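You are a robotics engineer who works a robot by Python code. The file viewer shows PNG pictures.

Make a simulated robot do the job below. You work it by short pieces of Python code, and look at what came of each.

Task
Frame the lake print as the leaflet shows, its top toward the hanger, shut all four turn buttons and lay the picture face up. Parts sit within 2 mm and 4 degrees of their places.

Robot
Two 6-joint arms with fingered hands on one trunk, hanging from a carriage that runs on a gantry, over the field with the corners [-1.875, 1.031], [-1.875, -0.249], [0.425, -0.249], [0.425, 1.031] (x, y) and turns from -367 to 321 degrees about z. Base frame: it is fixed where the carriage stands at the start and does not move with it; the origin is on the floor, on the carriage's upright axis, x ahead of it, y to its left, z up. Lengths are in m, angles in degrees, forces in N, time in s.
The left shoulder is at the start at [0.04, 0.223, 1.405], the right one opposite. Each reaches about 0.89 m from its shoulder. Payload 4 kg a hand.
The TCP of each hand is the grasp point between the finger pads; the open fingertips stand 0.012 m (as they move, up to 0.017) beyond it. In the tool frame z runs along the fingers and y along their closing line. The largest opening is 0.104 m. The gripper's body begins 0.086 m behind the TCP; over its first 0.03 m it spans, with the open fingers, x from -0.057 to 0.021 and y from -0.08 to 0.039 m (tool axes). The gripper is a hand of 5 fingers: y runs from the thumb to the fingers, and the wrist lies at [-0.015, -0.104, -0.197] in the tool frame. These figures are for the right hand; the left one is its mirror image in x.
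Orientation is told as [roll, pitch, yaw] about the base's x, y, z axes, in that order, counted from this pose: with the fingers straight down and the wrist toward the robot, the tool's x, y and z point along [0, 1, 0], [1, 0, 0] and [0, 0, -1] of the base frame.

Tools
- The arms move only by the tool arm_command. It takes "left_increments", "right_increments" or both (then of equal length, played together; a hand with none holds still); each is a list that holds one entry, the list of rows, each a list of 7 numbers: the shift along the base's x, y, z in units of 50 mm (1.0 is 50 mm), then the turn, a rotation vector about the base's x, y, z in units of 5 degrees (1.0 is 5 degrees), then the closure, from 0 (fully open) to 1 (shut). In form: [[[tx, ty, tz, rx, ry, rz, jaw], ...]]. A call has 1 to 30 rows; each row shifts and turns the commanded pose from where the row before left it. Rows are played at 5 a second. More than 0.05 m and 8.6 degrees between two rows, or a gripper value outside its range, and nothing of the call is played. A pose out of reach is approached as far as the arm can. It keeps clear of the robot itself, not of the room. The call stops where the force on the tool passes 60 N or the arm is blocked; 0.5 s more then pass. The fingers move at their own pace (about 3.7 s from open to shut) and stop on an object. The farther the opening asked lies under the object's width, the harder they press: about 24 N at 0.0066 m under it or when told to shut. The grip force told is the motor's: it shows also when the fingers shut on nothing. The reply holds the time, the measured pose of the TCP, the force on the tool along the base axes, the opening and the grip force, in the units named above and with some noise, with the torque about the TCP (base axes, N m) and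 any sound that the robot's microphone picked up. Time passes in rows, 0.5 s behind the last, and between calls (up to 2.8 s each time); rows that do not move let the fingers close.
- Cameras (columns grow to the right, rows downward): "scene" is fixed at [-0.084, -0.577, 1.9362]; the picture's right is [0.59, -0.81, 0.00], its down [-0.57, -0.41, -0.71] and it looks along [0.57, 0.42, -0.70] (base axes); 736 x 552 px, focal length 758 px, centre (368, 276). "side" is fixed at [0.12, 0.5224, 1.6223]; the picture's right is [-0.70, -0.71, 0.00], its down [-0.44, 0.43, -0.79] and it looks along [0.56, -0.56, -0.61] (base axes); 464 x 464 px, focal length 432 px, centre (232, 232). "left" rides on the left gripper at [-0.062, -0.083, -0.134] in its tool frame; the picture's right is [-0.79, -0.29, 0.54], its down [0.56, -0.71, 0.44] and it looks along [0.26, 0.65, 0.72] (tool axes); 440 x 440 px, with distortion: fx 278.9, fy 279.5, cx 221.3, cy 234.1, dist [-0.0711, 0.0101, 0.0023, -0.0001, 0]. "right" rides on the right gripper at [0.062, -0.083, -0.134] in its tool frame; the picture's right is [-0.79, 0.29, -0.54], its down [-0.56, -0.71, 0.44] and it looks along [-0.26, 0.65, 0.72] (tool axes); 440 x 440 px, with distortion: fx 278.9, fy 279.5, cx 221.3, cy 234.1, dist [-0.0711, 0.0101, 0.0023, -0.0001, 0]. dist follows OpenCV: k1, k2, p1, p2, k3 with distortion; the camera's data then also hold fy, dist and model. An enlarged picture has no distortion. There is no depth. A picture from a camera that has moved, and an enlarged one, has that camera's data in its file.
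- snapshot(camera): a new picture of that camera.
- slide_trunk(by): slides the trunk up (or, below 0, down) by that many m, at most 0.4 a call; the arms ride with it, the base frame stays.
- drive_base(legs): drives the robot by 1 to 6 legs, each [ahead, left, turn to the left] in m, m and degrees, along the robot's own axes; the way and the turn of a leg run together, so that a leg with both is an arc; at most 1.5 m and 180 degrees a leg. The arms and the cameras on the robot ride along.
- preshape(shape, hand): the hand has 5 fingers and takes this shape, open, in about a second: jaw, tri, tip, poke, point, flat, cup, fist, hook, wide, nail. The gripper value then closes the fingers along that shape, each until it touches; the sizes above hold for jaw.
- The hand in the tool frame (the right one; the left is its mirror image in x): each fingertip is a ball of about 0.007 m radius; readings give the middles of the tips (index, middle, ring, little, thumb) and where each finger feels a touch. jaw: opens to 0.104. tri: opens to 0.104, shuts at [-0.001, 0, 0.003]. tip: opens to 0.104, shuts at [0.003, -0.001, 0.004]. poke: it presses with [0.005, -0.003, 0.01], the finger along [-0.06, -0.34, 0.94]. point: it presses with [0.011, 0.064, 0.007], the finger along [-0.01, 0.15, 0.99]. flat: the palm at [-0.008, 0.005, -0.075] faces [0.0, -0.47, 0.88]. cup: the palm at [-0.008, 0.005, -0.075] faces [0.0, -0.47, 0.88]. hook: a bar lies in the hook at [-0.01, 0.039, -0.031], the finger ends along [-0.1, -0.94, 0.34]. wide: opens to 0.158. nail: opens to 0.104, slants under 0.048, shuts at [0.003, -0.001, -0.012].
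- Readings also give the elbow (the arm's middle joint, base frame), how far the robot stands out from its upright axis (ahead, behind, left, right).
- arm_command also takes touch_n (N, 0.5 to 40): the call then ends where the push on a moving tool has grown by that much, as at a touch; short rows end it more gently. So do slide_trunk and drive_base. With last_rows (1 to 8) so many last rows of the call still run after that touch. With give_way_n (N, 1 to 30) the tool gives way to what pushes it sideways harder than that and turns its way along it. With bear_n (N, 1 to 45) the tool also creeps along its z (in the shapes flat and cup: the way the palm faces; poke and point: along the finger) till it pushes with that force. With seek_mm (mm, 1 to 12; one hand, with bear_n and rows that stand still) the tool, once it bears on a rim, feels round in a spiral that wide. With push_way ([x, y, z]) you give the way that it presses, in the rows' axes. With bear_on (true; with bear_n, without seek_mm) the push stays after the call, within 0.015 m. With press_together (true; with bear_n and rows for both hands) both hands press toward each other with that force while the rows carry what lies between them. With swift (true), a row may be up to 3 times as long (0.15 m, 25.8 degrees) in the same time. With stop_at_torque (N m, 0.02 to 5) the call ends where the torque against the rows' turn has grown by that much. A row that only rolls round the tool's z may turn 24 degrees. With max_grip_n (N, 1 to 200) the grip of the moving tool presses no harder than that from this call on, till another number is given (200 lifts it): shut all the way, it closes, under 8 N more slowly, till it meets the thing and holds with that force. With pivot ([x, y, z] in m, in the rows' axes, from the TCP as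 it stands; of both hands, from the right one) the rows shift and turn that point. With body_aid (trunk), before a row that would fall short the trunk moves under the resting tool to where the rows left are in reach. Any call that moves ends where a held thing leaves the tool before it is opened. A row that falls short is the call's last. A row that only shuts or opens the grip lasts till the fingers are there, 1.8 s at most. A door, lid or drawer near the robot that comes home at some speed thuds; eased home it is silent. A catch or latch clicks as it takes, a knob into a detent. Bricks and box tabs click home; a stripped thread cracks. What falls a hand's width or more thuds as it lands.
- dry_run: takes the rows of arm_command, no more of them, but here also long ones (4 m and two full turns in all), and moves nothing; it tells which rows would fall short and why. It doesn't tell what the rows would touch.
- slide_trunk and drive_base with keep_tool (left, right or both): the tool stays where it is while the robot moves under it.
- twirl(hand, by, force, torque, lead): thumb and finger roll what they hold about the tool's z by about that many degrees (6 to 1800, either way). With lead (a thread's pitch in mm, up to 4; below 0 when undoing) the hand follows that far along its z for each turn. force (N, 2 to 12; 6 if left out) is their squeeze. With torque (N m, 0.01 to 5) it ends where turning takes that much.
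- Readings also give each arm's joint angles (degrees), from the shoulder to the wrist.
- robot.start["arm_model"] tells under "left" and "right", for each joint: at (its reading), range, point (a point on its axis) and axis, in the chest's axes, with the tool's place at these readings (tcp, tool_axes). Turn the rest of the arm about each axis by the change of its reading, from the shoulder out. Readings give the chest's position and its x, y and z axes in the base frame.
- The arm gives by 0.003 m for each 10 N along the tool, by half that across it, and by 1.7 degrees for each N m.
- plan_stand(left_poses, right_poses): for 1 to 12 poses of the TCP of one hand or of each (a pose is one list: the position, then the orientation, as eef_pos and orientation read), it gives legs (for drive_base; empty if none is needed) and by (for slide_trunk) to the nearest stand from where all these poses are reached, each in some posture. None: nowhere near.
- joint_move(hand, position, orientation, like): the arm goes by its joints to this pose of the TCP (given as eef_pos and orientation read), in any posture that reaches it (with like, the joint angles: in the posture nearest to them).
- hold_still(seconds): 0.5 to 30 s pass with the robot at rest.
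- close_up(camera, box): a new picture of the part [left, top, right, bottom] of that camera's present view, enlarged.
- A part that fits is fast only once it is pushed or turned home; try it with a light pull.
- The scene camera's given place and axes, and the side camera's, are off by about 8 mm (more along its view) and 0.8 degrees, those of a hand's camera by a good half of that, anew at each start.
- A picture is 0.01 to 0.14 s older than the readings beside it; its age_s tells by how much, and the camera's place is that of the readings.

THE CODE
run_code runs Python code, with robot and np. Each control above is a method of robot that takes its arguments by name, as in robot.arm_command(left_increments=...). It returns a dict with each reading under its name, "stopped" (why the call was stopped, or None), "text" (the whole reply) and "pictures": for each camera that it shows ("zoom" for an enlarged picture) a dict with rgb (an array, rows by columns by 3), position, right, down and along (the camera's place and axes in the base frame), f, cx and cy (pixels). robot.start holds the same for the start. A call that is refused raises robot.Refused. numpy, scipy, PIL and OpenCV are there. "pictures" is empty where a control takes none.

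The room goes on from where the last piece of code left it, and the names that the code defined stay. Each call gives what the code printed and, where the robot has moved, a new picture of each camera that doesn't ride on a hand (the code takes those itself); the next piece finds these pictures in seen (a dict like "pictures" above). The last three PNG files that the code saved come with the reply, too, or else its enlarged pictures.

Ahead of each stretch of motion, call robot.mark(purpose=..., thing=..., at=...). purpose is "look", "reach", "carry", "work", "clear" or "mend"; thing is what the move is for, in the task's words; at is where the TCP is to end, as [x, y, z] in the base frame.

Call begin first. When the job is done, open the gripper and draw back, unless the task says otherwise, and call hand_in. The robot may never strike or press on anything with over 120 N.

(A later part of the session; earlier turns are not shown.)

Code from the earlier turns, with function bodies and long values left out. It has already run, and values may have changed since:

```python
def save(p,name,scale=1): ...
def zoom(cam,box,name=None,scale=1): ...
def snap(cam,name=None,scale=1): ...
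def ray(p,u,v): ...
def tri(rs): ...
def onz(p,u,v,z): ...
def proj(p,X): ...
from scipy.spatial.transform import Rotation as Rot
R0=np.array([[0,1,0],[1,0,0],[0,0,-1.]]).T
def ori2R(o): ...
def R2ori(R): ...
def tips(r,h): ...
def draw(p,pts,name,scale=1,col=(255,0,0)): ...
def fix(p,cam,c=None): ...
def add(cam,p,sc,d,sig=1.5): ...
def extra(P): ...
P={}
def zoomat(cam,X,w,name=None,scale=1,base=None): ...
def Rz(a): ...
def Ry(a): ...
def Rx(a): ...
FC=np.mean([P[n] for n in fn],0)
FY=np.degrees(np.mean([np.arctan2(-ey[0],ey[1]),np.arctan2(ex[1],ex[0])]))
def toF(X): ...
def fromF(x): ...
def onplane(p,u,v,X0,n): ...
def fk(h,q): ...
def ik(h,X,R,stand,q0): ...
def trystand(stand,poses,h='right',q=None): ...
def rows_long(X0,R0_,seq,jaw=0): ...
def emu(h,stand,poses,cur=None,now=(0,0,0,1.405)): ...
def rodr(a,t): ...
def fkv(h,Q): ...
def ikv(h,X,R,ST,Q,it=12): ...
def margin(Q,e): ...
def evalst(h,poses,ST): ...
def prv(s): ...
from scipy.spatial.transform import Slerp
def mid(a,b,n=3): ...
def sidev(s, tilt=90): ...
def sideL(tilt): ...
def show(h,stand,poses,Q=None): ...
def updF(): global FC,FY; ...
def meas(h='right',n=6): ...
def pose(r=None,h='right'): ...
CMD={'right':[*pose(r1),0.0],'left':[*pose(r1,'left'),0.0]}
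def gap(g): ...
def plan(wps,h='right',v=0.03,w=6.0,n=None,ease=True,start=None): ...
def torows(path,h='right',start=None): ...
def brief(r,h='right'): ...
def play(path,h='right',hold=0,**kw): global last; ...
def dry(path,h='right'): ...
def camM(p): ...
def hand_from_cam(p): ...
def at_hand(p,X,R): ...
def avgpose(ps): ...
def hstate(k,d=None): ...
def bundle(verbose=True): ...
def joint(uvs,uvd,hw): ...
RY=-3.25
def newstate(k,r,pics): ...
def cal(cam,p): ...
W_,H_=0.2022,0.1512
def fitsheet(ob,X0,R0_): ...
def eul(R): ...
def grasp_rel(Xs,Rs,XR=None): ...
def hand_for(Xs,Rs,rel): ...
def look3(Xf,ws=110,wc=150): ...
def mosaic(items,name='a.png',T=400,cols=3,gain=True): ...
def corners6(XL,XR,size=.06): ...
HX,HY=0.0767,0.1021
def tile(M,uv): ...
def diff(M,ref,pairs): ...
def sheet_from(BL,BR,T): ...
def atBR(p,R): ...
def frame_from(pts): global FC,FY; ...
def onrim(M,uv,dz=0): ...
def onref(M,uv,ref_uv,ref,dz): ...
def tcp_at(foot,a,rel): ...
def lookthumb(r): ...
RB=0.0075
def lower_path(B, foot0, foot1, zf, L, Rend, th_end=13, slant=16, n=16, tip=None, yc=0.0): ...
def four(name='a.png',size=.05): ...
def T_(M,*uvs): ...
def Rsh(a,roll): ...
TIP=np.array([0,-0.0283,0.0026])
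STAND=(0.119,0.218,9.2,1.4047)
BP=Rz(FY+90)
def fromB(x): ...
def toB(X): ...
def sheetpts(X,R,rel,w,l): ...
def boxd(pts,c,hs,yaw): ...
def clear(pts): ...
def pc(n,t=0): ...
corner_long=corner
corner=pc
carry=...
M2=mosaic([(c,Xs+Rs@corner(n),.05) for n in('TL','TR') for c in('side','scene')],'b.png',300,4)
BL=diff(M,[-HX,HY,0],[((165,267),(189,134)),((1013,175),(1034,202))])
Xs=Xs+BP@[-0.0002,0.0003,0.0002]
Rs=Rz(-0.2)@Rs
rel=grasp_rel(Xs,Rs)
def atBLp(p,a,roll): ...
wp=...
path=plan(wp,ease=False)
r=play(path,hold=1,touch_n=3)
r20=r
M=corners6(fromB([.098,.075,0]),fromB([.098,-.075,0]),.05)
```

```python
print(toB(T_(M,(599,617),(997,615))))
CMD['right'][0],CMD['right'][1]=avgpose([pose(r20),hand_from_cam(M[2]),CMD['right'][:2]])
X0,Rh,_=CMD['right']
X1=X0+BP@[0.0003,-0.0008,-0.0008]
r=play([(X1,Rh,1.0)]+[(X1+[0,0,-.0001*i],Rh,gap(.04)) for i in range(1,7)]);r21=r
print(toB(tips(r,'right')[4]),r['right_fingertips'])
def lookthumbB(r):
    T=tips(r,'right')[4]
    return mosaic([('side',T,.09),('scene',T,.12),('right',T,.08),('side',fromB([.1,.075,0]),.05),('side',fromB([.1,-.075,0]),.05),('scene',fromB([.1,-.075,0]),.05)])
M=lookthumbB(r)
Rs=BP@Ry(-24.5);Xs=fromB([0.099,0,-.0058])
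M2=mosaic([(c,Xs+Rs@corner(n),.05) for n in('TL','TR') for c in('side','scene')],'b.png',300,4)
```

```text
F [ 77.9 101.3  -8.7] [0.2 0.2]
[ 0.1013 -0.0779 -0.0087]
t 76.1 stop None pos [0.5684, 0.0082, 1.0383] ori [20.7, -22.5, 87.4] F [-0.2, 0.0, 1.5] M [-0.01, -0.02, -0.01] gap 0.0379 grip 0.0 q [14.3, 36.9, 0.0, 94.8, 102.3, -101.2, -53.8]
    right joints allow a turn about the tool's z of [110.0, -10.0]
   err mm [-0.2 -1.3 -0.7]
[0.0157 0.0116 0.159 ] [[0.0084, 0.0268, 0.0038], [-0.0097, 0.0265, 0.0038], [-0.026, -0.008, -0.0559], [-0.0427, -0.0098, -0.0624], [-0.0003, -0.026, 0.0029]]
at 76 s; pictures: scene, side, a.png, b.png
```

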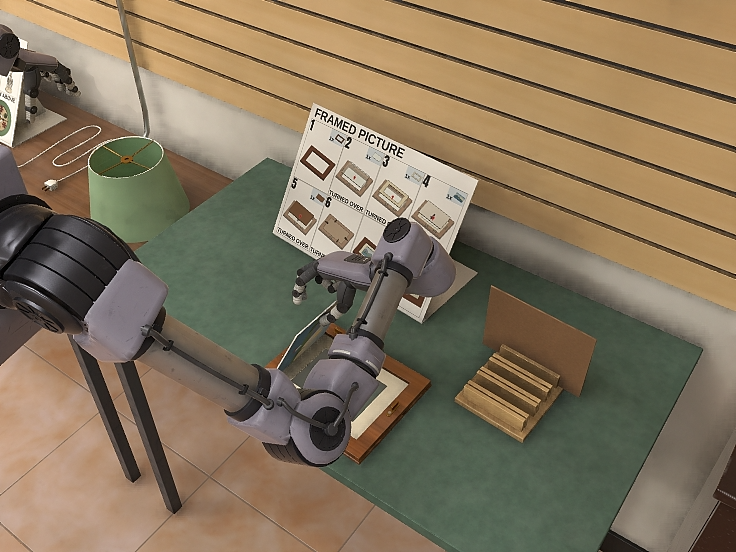

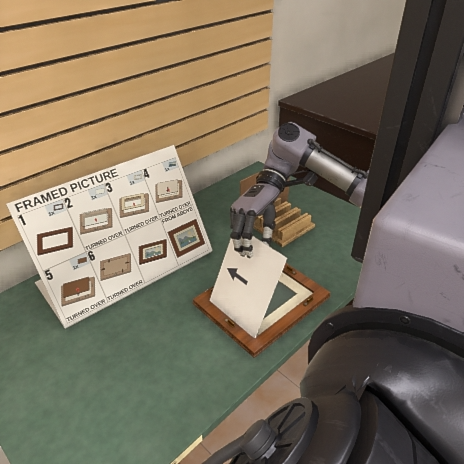

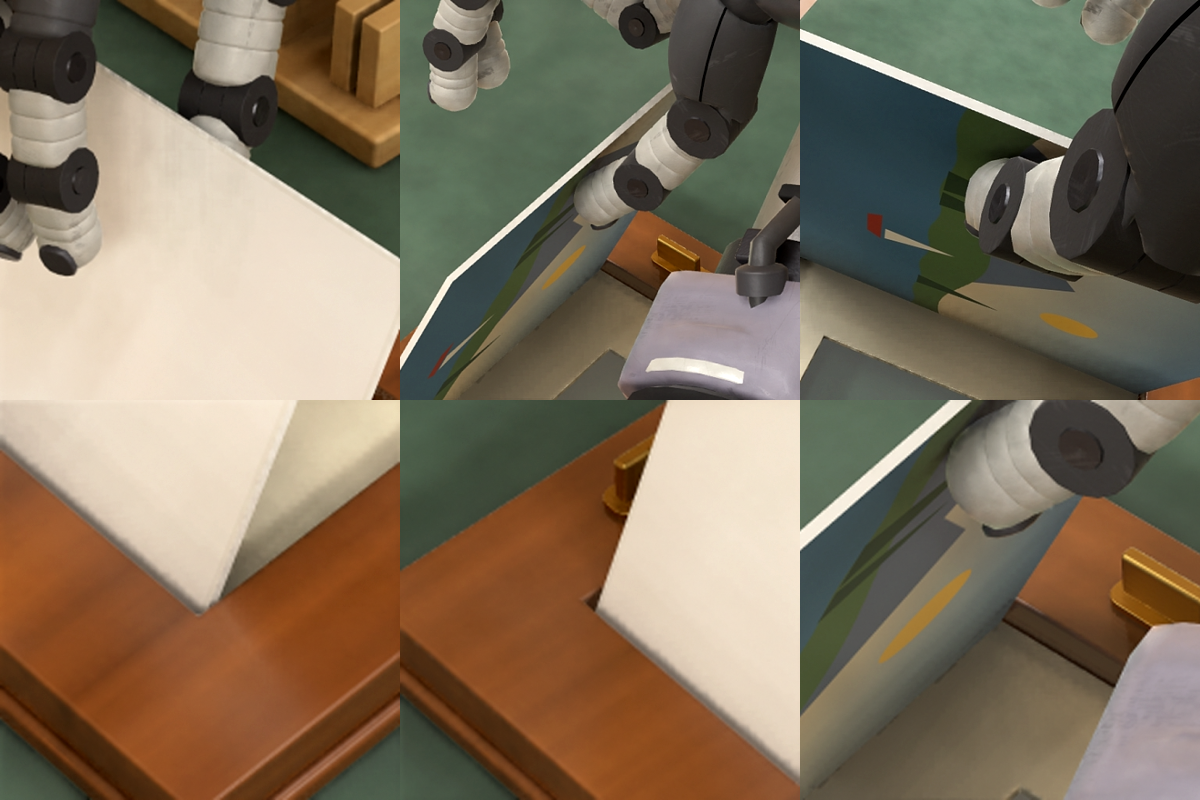

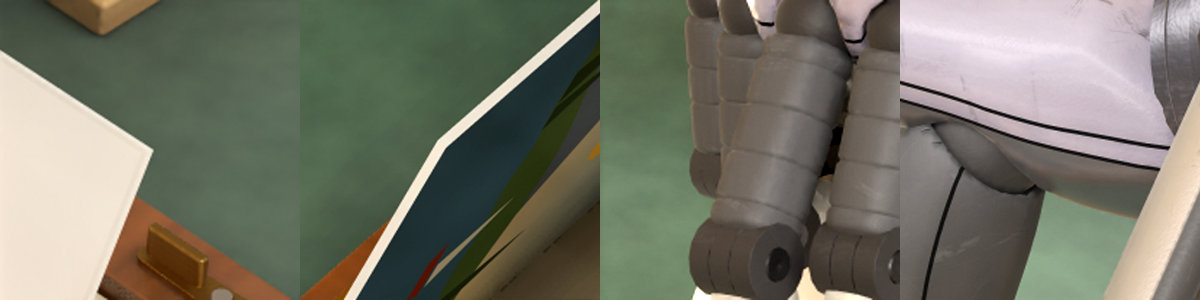

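```python
TL=T_(M2,(153,150),(446,147));print(toB(TL))
frame_from([([-HX,HY],onrim(M,(202,616))),([HX,HY],onrim(M,(581,598)))]) if False else print(toF(onrim(M,(202,616))),toF(onrim(M,(581,598))))
def lower_path(B,foot0,foot1,zf,L,Rend,cz=0.012,slant=16,n=16,tip=TIP,dy=0.0):
    X0,Rh,j=CMD['right']
    C0=B.T@(X0+Rh@tip-FC)
    v=np.array([foot0-C0[0],C0[2]-zf]);al=np.sqrt(v@v-RB**2);th0=np.arctan2(v[1],v[0])+np.arctan2(RB,al);d0=L-al
    sl=Slerp([0,1],Rot.from_matrix([Rh,Rend]))
    def axis(R): return B.T@R@np.array([0,np.sin(np.radians(slant)),np.cos(np.radians(slant))])
    def psi(R): a=axis(R);return np.arctan2(-a[2],a[0])
    pe=psi(Rend);de=d0-RB*max(0,th0-psi(Rh));th_end=np.degrees(np.arcsin((cz+de*np.sin(pe)+RB*np.cos(pe)-zf)/L))
    wt=np.ones(n);wt[0]=.4;wt[1]=.75;wt[-3:]=[.75,.55,.3];S_=np.cumsum(wt)/wt.sum();out=[];y=C0[1];Rp=Rh
    for s in S_:
        th=th0+(np.radians(th_end)-th0)*s;R=sl(min(1,s/.4)).as_matrix();ps=psi(R)
        a=max(th,ps);d=d0-RB*max(0,(th0-psi(Rh))-max(th-ps,0))
        if th<ps: y+=d*(axis(R)[1]-axis(Rp)[1])
        Rp=R
        ft=foot0+(foot1-foot0)*np.clip((38-np.degrees(th))/(38-th_end-2),0,1)
        E=np.array([ft-L*np.cos(th),zf+L*np.sin(th)])
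        C=E-d*np.array([-np.cos(a),np.sin(a)])-RB*np.array([np.sin(a),np.cos(a)])
        out.append((FC+B@np.array([C[0],y+dy*s,C[1]])-R@tip,R,j))
    print('th0',np.degrees(th0),'d0',d0,'psi',np.degrees(ps),'th_end',th_end,'E',E,'C',C,'y',y+dy)
    return out
path=lower_path(BP,0.0993,0.1022,-0.0058,0.2022,BP@ori2R([0,-22,0]),n=17,tip=np.array([0,-0.0268,0.0028]),dy=float(np.clip(0.0756-toB(TL)[1],-.002,.002)))
print(dry(path))
r=play(path,hold=1);r22=r
print(toB(tips(r,'right')[4]))
M=lookthumbB(r)
z=zoomat('side',FC,150,'b.png',2)
```

```text
F [-76.4  15.5 179.2] [0.2 0.2]
[0.0155 0.0764 0.1792]
[-0.0774  0.102   0.    ] [0.0775 0.1022 0.    ]
th0 65.63519866148489 d0 0.017345835047078373 psi 52.0 th_end 9.827492007176993 E [-0.097   0.0287] C [-0.0935  0.012 ] y 0.008416381642281017
every row is in reach
t 79.9 stop None pos [0.5654, -0.1002, 0.8921] ori [0.3, -22.1, 87.4] F [-0.2, -0.1, -0.1] M [0.01, 0.0, -0.04] gap 0.0386 grip 0.1 q [4.1, 41.7, 0.0, 74.5, 101.5, -85.2, -95.5]
    right_touch [None, None, None, None, [-0.0004, -0.0263, -0.0127]]
    right joints allow a turn about the tool's z of [200.0, -40.0]
   err mm [-0.6 -0.   0.7]
[-0.0952  0.0089  0.0128]
at 80 s; pictures: scene, side, a.png, b.png
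```

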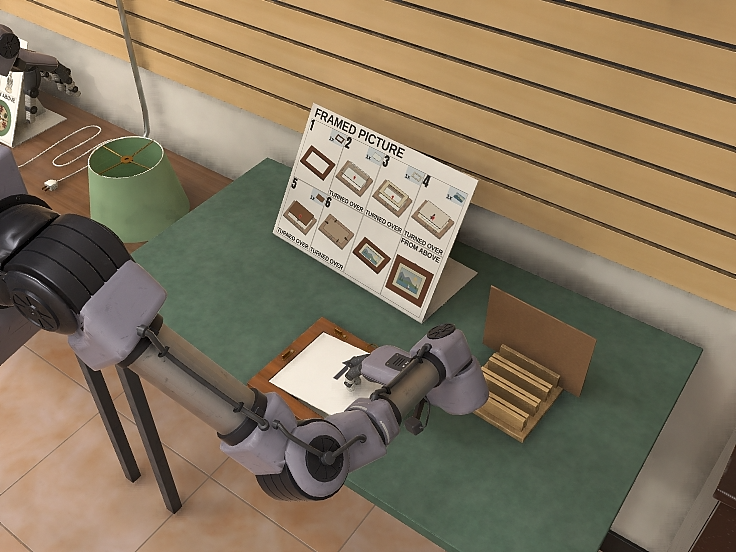

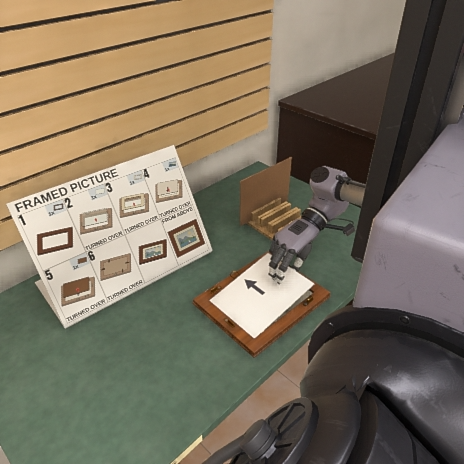

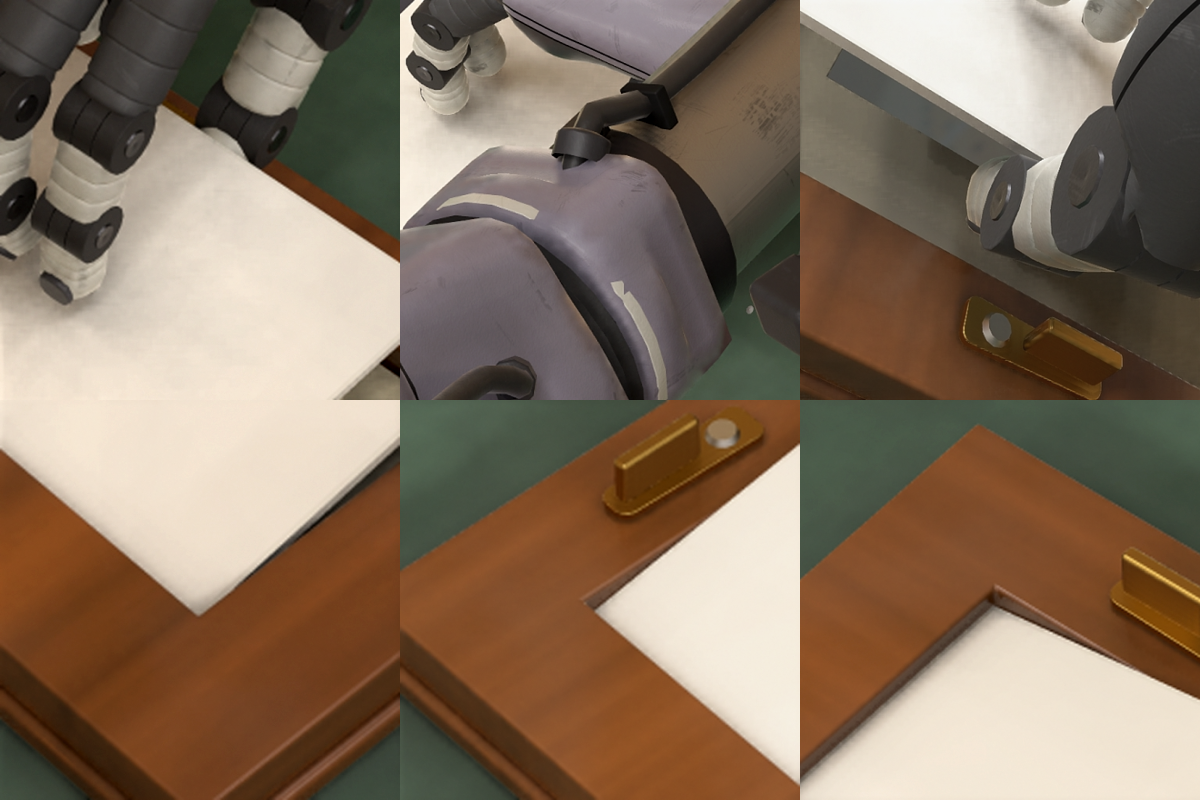

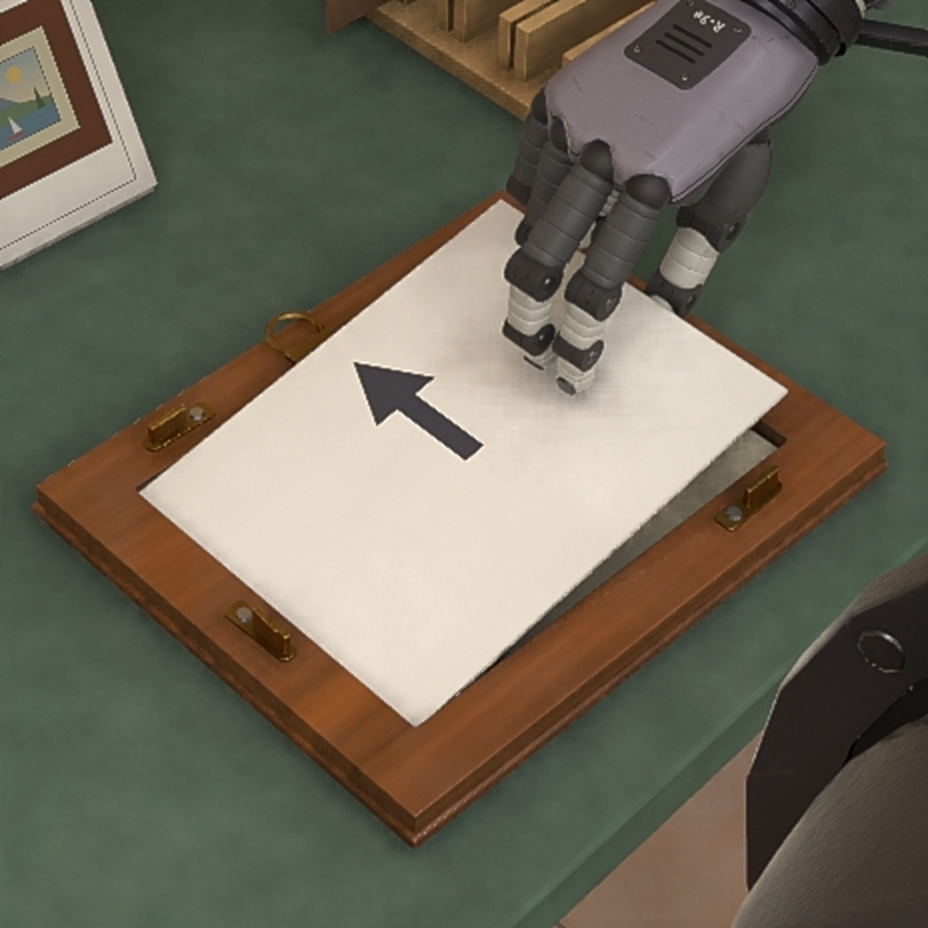

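```python
fz=fix(z,'side')
for uv in[(502,197),(789,388)]: print(toB(onplane(fz,uv[0]/2,uv[1]/2,fromB([-0.0972,0,0]),BP[:,0])))
print(toB(onz(fz,788/2,441/2,FC[2])),toB(onz(fz,416/2,727/2,FC[2])))
```

```text
[-0.0972 -0.0751  0.0321]
[-0.0972  0.0768  0.0321]
[-0.102   0.0771  0.    ] [0.1022 0.0769 0.    ]
at 80 s; pictures: none, as the robot has not moved
```

```python
X0,Rh,j=CMD['right']
robot.mark(purpose='clear',thing='lake print',at=(X0+BP@[-.018,0,.001]).tolist())
r=play(plan([(X0+BP@[-.006,-.0005,-.0005],None),(X0+BP@[-.0175,-.0005,.0005],None)],v=.0024,ease=False),hold=1);r23=r
z=zoomat('side',FC,150,'b.png',2)
M=four()
```

```text
t 81.9 stop None pos [0.5649, -0.1191, 0.8915] ori [0.3, -22.1, 87.4] F [0.2, -0.3, 0.9] M [0.03, 0.0, -0.03] gap 0.0394 grip 0.0 q [5.1, 42.9, 0.0, 71.1, 102.5, -86.7, -97.9]
    right joints allow a turn about the tool's z of [200.0, -40.0]
   err mm [-0.9 -1.4 -0.4]
at 82 s; pictures: scene, side, b.png, a.png
```

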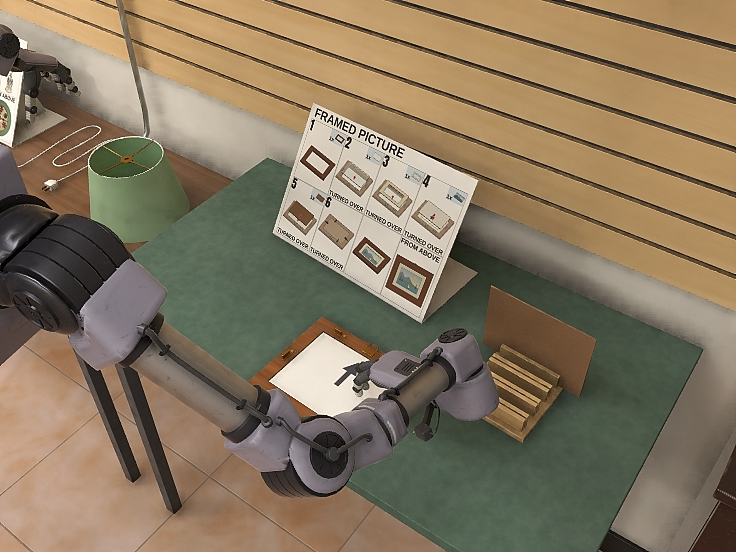

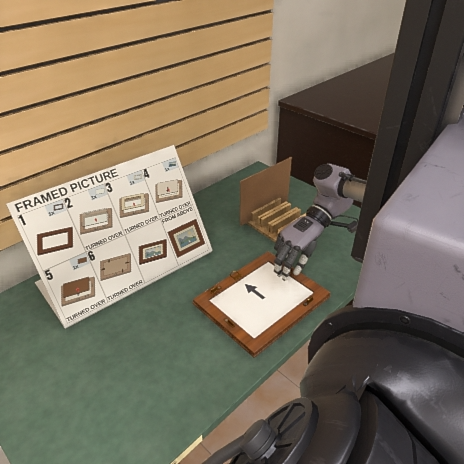

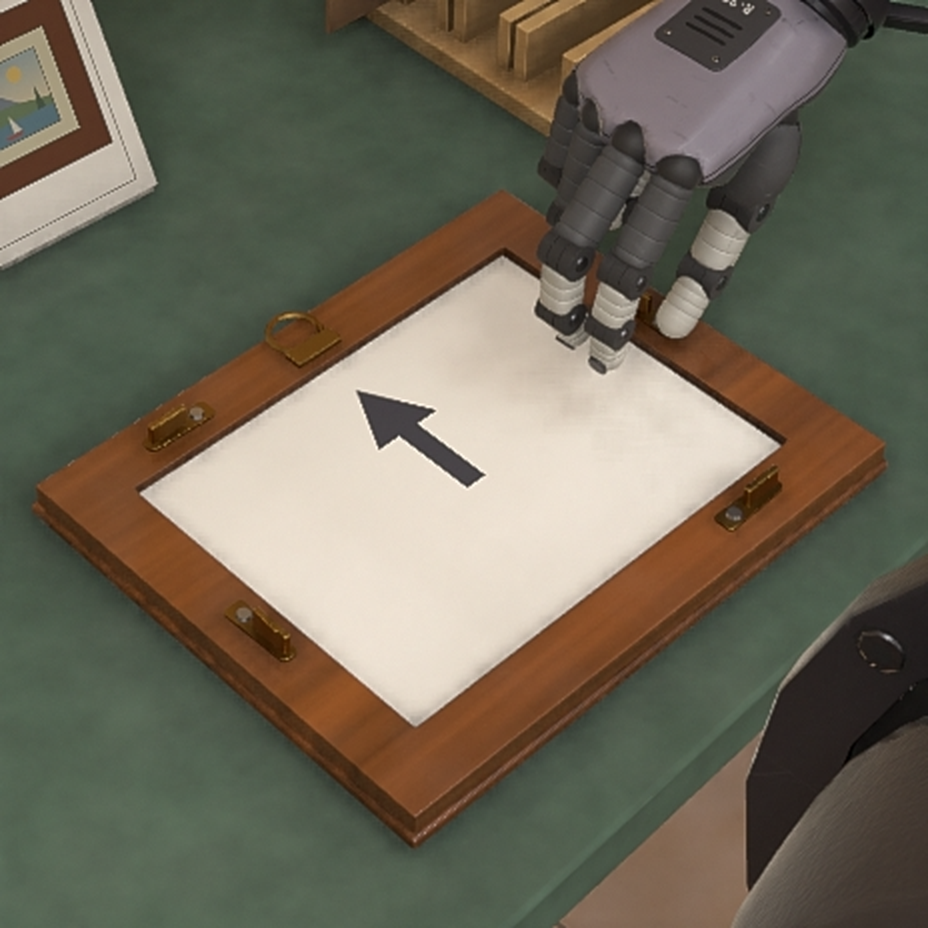

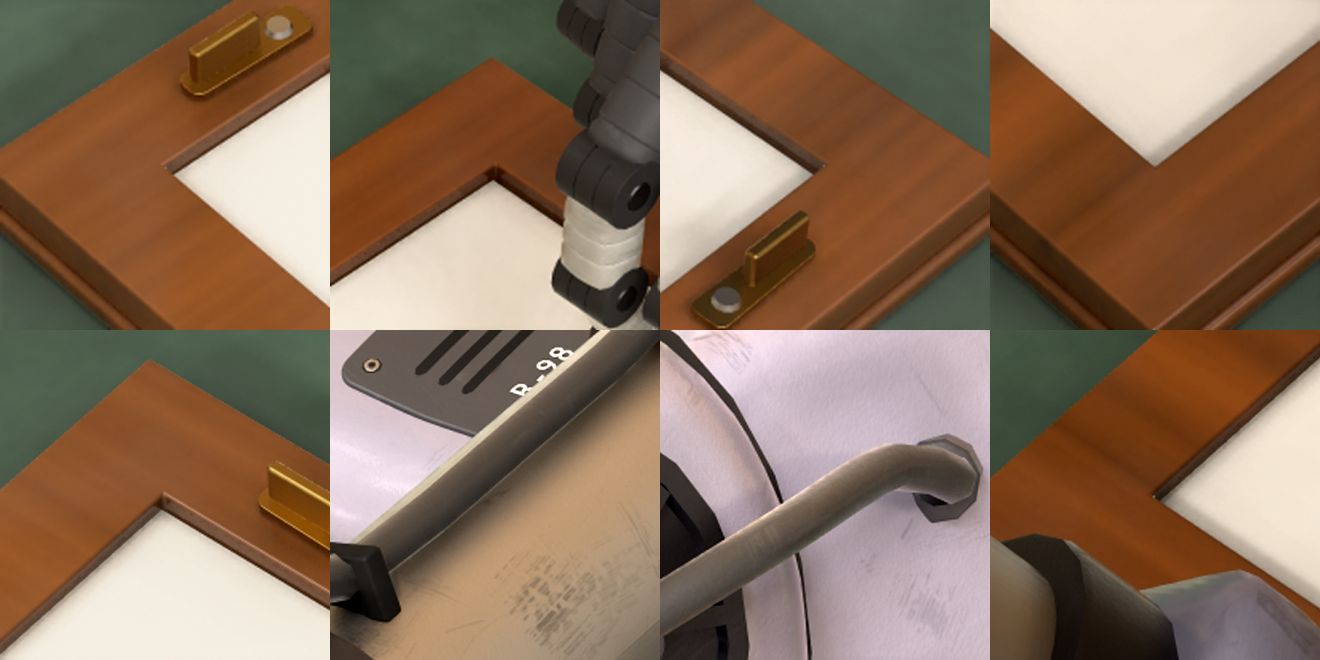

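```python
corner=corner_long
G=(P['bk_L']+P['bk_R'])/2;G[2]=1.003;G[0]+=-0.0001;print(G)
robot.mark(purpose='reach',thing='backing board',at=G.tolist())
X0=CMD['right'][0]
path=plan([(X0+[0.005,-0.003,.03],[0,-20,83],None,.015),([0.66,-0.18,1.02],[0,-8,38],gap(.015)),([0.785,-0.28,1.052],[0,0,0]),([G[0],G[1],1.03],[0,0,RY],None,.015)],v=.026,w=6.5)
print(len(path),dry(path));show('right',STAND,[(p[0],p[1]) for p in path[::4]],[5,43,71,102,-87,-98])
assert dry(path).startswith('every')
r=play(path,hold=1);r24=r
h=snap('right');draw(fix(h,'right'),np.array([P[n] for n in('bk_L','bk_R','bk_BL')]),'a.png',2)
print((hand_from_cam(h)[0]-CMD['right'][0])*1000)
k=zoomat('side',G+[0,0,.0],90);draw(fix(k,'side'),np.vstack([tips(r,'right'),[P[n] for n in('bk_L','bk_R')]]),'b.png',2)
```

```text
[ 0.8057 -0.2963  1.003 ]
20 every row is in reach
   [ 0.566 -0.118  0.897] [  0. -22.  87.] [  4.  44.  74. 103. -85. -96.]  30 el [ 0.28 -0.22  1.16] wr [ 0.57 -0.29  1.04]
   [ 0.585 -0.13   0.952] [  1. -17.  70.] [ -8.  56.  92. 109. -62. -76.]  22 el [ 0.24 -0.28  1.21] wr [ 0.55 -0.28  1.11]
   [ 0.64  -0.166  1.008] [  1. -10.  46.] [-12.  66. 102.  92. -43. -39.]  12 el [ 0.25 -0.31  1.26] wr [ 0.56 -0.28  1.18]
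   [ 0.713 -0.221  1.039] [ 1. -5. 22.] [  5.  55.  94.  63. -57. -11.]  23 el [ 0.29 -0.27  1.21] wr [ 0.61 -0.28  1.23]
   [ 0.788 -0.282  1.052] [ 0.  0. -0.] [ 30.  41.  71.  39. -68.  -4.]  37 el [ 0.38 -0.2   1.2 ] wr [ 0.68 -0.3   1.25]
t 86.3 stop None pos [0.8051, -0.2979, 1.0297] ori [0.2, -0.2, -3.0] F [0.4, -0.1, -0.6] M [-0.01, 0.03, -0.02] gap 0.014 grip 0.1 q [35.7, 38.6, 0.0, 58.9, 35.7, -63.0, -7.5]
    right joints allow a turn about the tool's z of [80.0, -30.0]
   err mm [-0.6 -1.6 -0.3]
[ 0.2272 -2.205   0.6167]
at 86 s; pictures: scene, side, a.png, b.png
```

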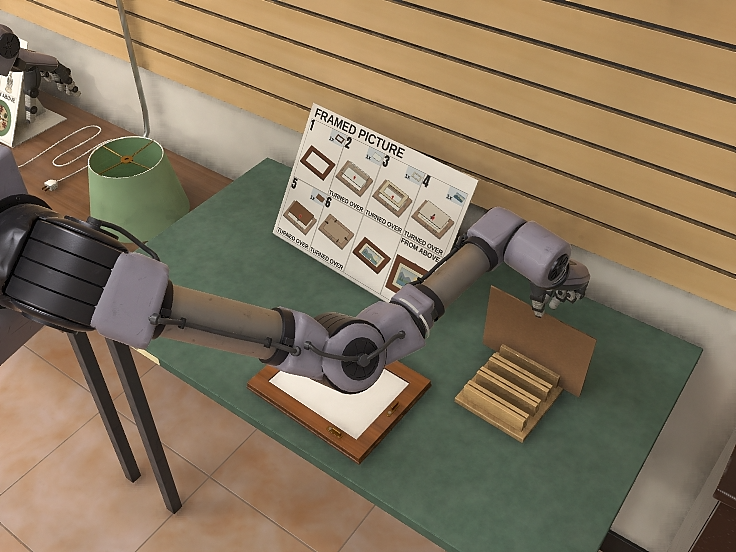

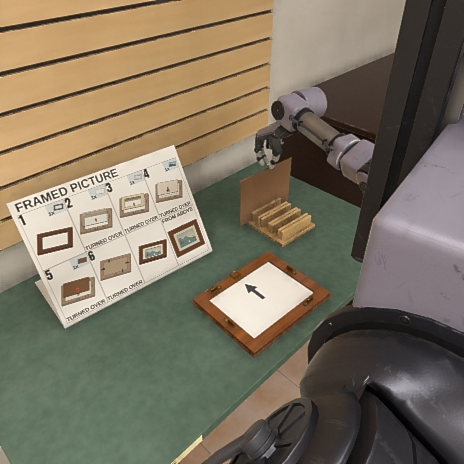

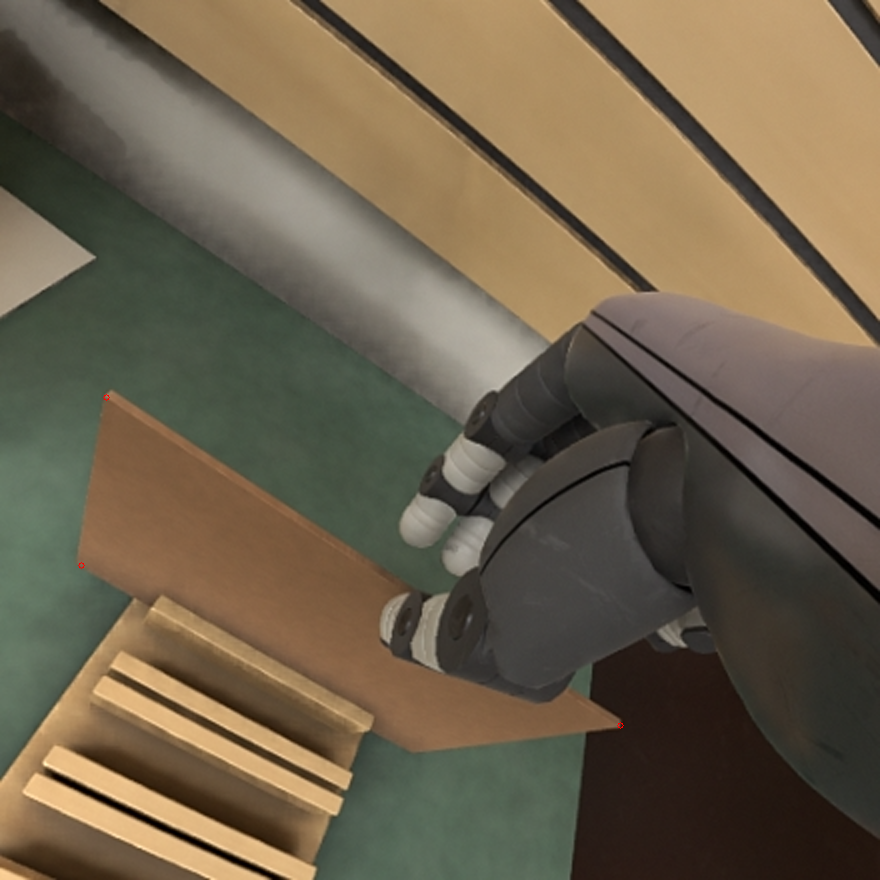

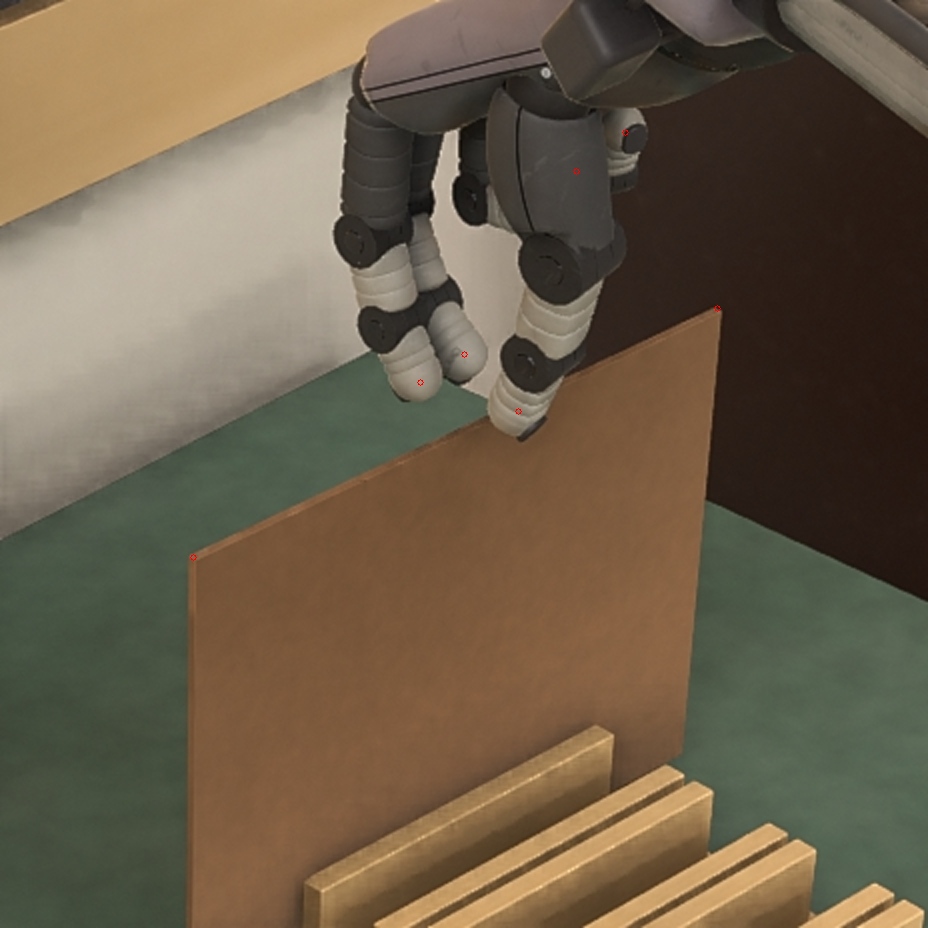

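```python
CMD['right'][0],CMD['right'][1]=avgpose([pose(r24),hand_from_cam(h),CMD['right'][:2]])
r=play(plan([(G,[0,0,RY])],v=.005,ease=False),touch_n=4)
assert not r['stopped']
r=play([(G,CMD['right'][1],1.0)],hold=1,max_grip_n=18)
assert r['right_grip_force']>10
rel=(np.array([0.001,0,0.139]),Rz(2)@Ry(-3)@R0)
a=hand_for(fromF([0.082,-0.02,0.036]),Rz(FY)@Ry(-16),rel)
b=hand_for(fromF([0.070,0.001,0.009]),Rz(FY)@Ry(-21),rel)
robot.mark(purpose='carry',thing='backing board',at=b[0].tolist())
path=plan([(G+[0,0,.037],None,None,.008),(G+[-0.012,0.025,.05],None,None,.016),(*a,None,.026),(*b,None,.012)],w=4)
print(len(path),dry(path),[clear(sheetpts(p[0],p[1],(rel[0],R0),W_,H_))[::2] for p in path[5::2]]);r=play(path,hold=1);r25=r
M=corners6(fromF([.07,.1,.003]),fromF([.07,-.1,.003]))
Rs=Rz(FY)@Ry(-21);Xs=fromF([0.070,0,.009])
M2=mosaic([(c,Xs+Rs@corner(n),.05) for n in('TL','TR') for c in('side','scene')],'b.png',300,4)
```

```text
t 88.0 stop None pos [0.804, -0.296, 1.003] ori [0.0, 0.1, -3.3] F [-0.3, -0.3, -0.9] M [0.01, 0.0, -0.03] gap 0.014 grip 0.1 q [35.5, 37.0, 0.0, 55.4, 34.8, -59.5, -8.7]
    right joints allow a turn about the tool's z of [80.0, -20.0]
   err mm [-1.7  0.3  0. ]
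t 89.7 stop None pos [0.8039, -0.2962, 1.0027] ori [0.0, 0.0, -3.3] F [0.4, 0.1, -0.2] M [-0.01, -0.03, 0.02] gap 0.0001 grip 18.0 q [35.4, 37.0, 0.0, 55.4, 34.8, -59.5, -8.7]
    left_mean force [-0.08, 0.17, -0.09]
    right_mean force [0.06, 0.22, 0.14]
    right_touch [[0.0056, 0.0009, 0.0039], [-0.0102, 0.001, 0.003], None, None, [-0.0009, -0.0022, 0.0031]]
    right joints allow a turn about the tool's z of [80.0, -20.0]
   err mm [-1.8  0.1 -0.3]
23 every row is in reach [[9, 133], [19, 119], [18, 99], [17, 71], [16, 42], [40, 29], [67, 26], [82, 17], [91, 2]]
t 94.7 stop None pos [0.5972, -0.0304, 1.0048] ori [-0.5, -23.8, -0.7] F [0.2, -0.4, -0.7] M [0.01, 0.01, 0.02] gap 0.0001 grip 17.6 q [-19.6, 6.5, 0.0, 125.2, -11.0, -46.7, 18.6]
    right_touch [[0.0054, 0.0025, 0.0038], [-0.0097, 0.0025, 0.0035], None, None, [0.0001, -0.0015, 0.0035]]
    right joints allow a turn about the tool's z of [40.0, -130.0]
   err mm [-1.4  0.4 -1.1]
at 95 s; pictures: scene, side, a.png, b.png
```

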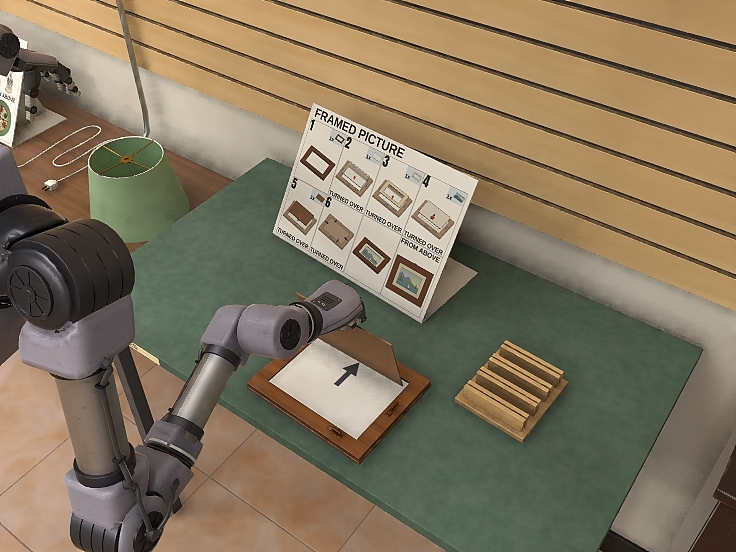

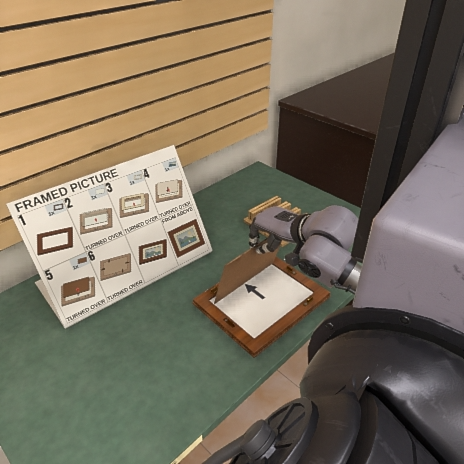

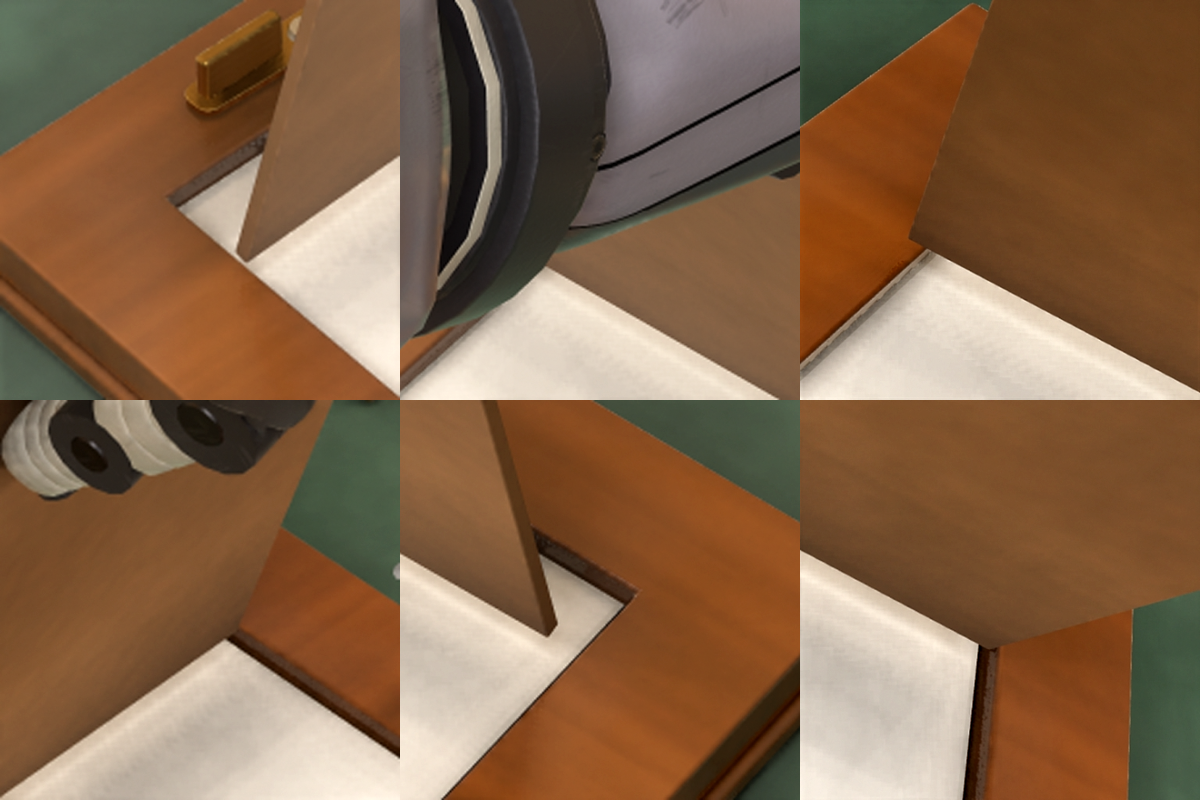

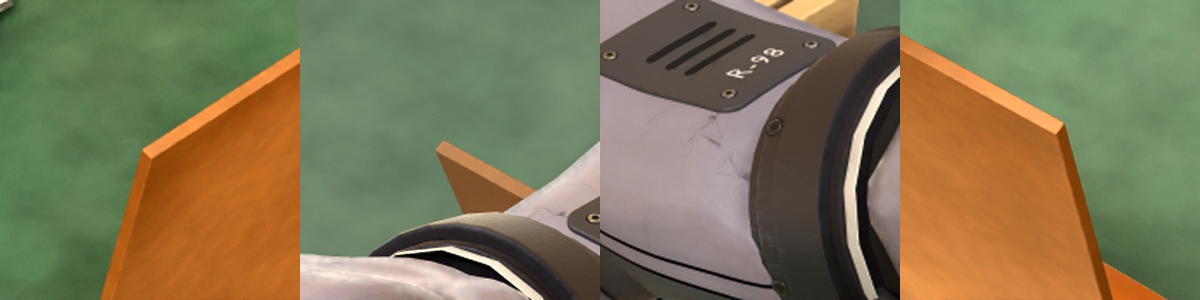

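```python
print(toF(onrim(M,(165,197))),toF(onrim(M,(637,592))))
BR=T_(M,(237,632),(548,638));BL=T_(M,(247,263),(908,238))
Xs,Rs=fitsheet([('side',M2[0],1,{'TL':(151,160)}),('scene',M2[1],1,{'TL':(435,151)}),('scene',M2[3],1,{'TR':(1055,135)}),('side',M[0],1,{'BL':(247,263)}),('side',M[3],1,{'BR':(237,632)}),('scene',M[4],1,{'BR':(548,638)})],Xs,Rs)
print(toF(Xs),eul(Rz(FY).T@Rs),Rs.T@(CMD['right'][0]-Xs),[toF(Xs+Rs@corner(n)) for n in('BL','BR')])
print(proj(tile(M,(908,238)),Xs+Rs@corner('BL')),proj(tile(M,(990,650)),Xs+Rs@corner('BR')),proj(tile(M,(908,238)),fromF([.1032,.129,0])))
```

```text
[ 0.0768  0.1023 -0.    ] [ 0.0767 -0.1023  0.    ]
  F [ 58.7 -98.2   3.4] [0. 0.]
  F [ 52.4 104.8   5.5] [0.5 0.5]
res mm [-0.  -0.1  0.3  0.3 -0.1 -0.   0.1  0.  -0.  -0.1 -0.3 -0.2]
[0.0557 0.003  0.0039] [  0.07 -14.98   1.62] [ 0.0016 -0.0009  0.1396] [array([0.0528, 0.1041, 0.004 ]), array([ 0.0585, -0.098 ,  0.0037])]
[[907.783  247.6144]] [[986.7905 660.3096]] [[971.0652   8.8102]]
at 95 s; pictures: none, as the robot has not moved
```

```python
rel=grasp_rel(Xs,Rs)
wp=[(*atBR([0.0690,-0.0990,0.0005],Rsh(15,1.1)),None,.004),
    (*atBR([0.0705,-0.0992,-0.0021],Rsh(15,1.1)),None,.002),
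    (*atBR([0.0710,-0.1025,-0.0023],Rsh(15,1.1)),None,.002),
    (*atBR([0.0712,-0.1023,-0.0027],Rsh(15,0)),None,.0015)]
r=play(plan(wp,ease=False),hold=1,touch_n=3);r26=r
M=corners6(fromF([.07,.1,.0]),fromF([.07,-.1,.0]),.04)
```

```text
t 96.9 stop None pos [0.6122, -0.0334, 0.999] ori [-0.4, -24.0, -2.6] F [0.7, 0.7, -0.1] M [-0.03, 0.01, 0.0] gap 0.0001 grip 18.2 q [-17.1, 6.5, 0.0, 121.7, -12.8, -46.0, 21.0]
    right_touch [[0.0062, 0.001, 0.0038], [-0.0105, 0.0022, 0.0028], None, None, [0.0, -0.0016, 0.0025]]
    right joints allow a turn about the tool's z of [60.0, -130.0]
   err mm [-1.8  1.2 -0.3]
at 97 s; pictures: scene, side, a.png
```

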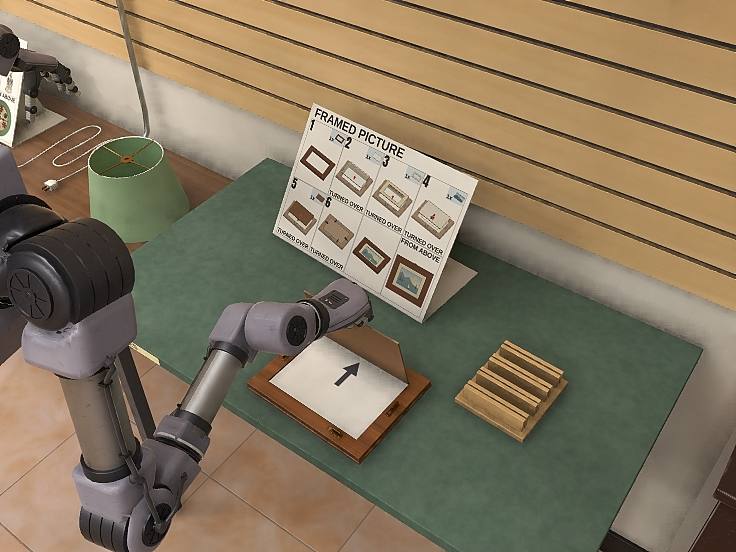

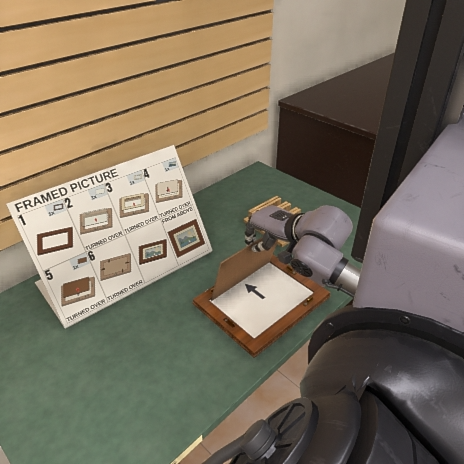

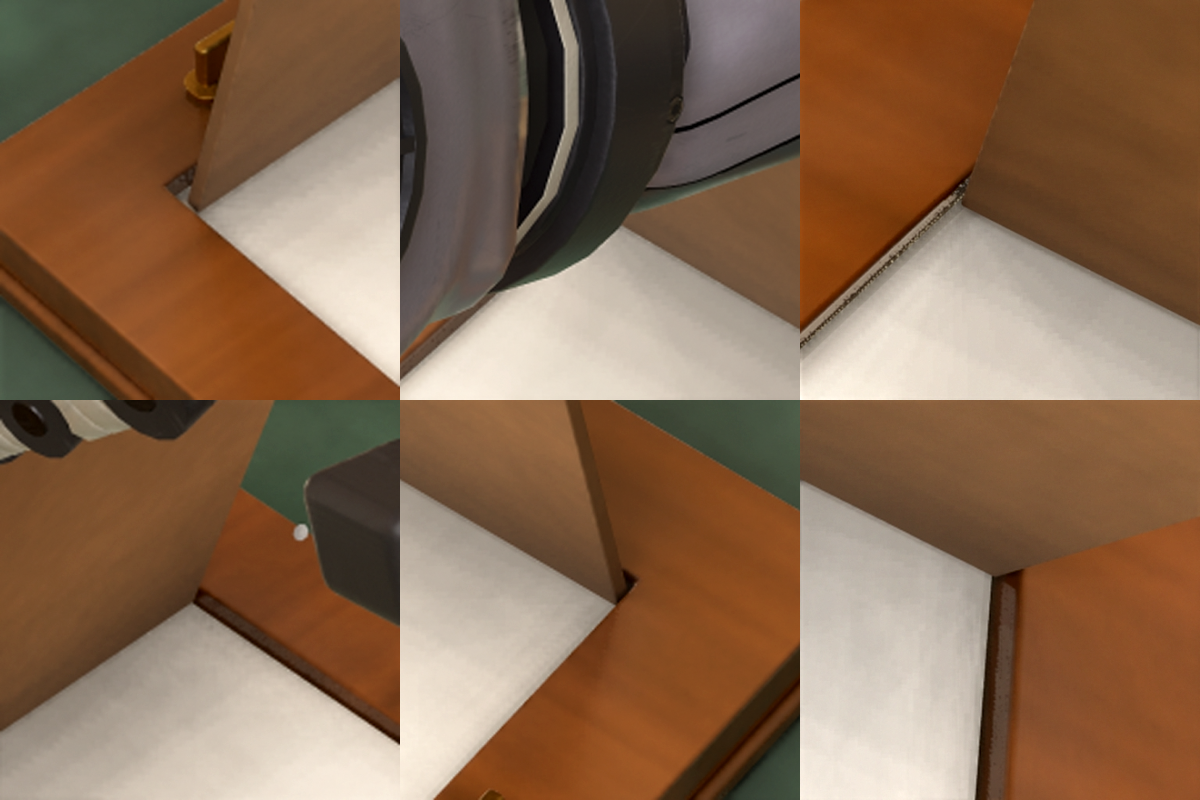

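```python
CMD['right'][0],CMD['right'][1]=avgpose([pose(r26),hand_from_cam(M[2]),CMD['right'][:2]])
X0,Rh,_=CMD['right']
X1=X0+Rz(FY)@[0.0,0.0004,-0.0007]
r=play([(X1,Rh,1.0)]+[(X1+[-.0005*i,0,0],Rh,gap(.04)) for i in range(1,7)]);r27=r
print(toF(tips(r,'right')[4]),r['right_fingertips'])
M=corners6(fromF([.07,.1,.0]),fromF([.07,-.1,.0]),.04)
Rs=Rz(FY)@Ry(-25);Xs=fromF([0.072,0,-.0038])
M2=mosaic([(c,Xs+Rs@corner(n),.05) for n in('TL','TR') for c in('side','scene')],'b.png',300,4)
```

```text
t 99.8 stop None pos [0.6111, -0.0345, 0.9995] ori [-0.8, -23.9, -2.4] F [0.0, -0.3, -0.8] M [0.02, -0.02, 0.06] gap 0.0408 grip 0.1 q [-17.5, 6.2, 0.0, 122.0, -13.1, -46.0, 20.6]
    right joints allow a turn about the tool's z of [50.0, -140.0]
   err mm [ 0.5 -0.8  1.4]
[ 0.009  -0.0023  0.1187] [[0.0083, 0.0268, 0.0032], [-0.0094, 0.0273, 0.0044], [-0.0258, -0.007, -0.0561], [-0.0427, -0.0102, -0.0624], [-0.0001, -0.0283, 0.0028]]
at 100 s; pictures: scene, side, a.png, b.png
```

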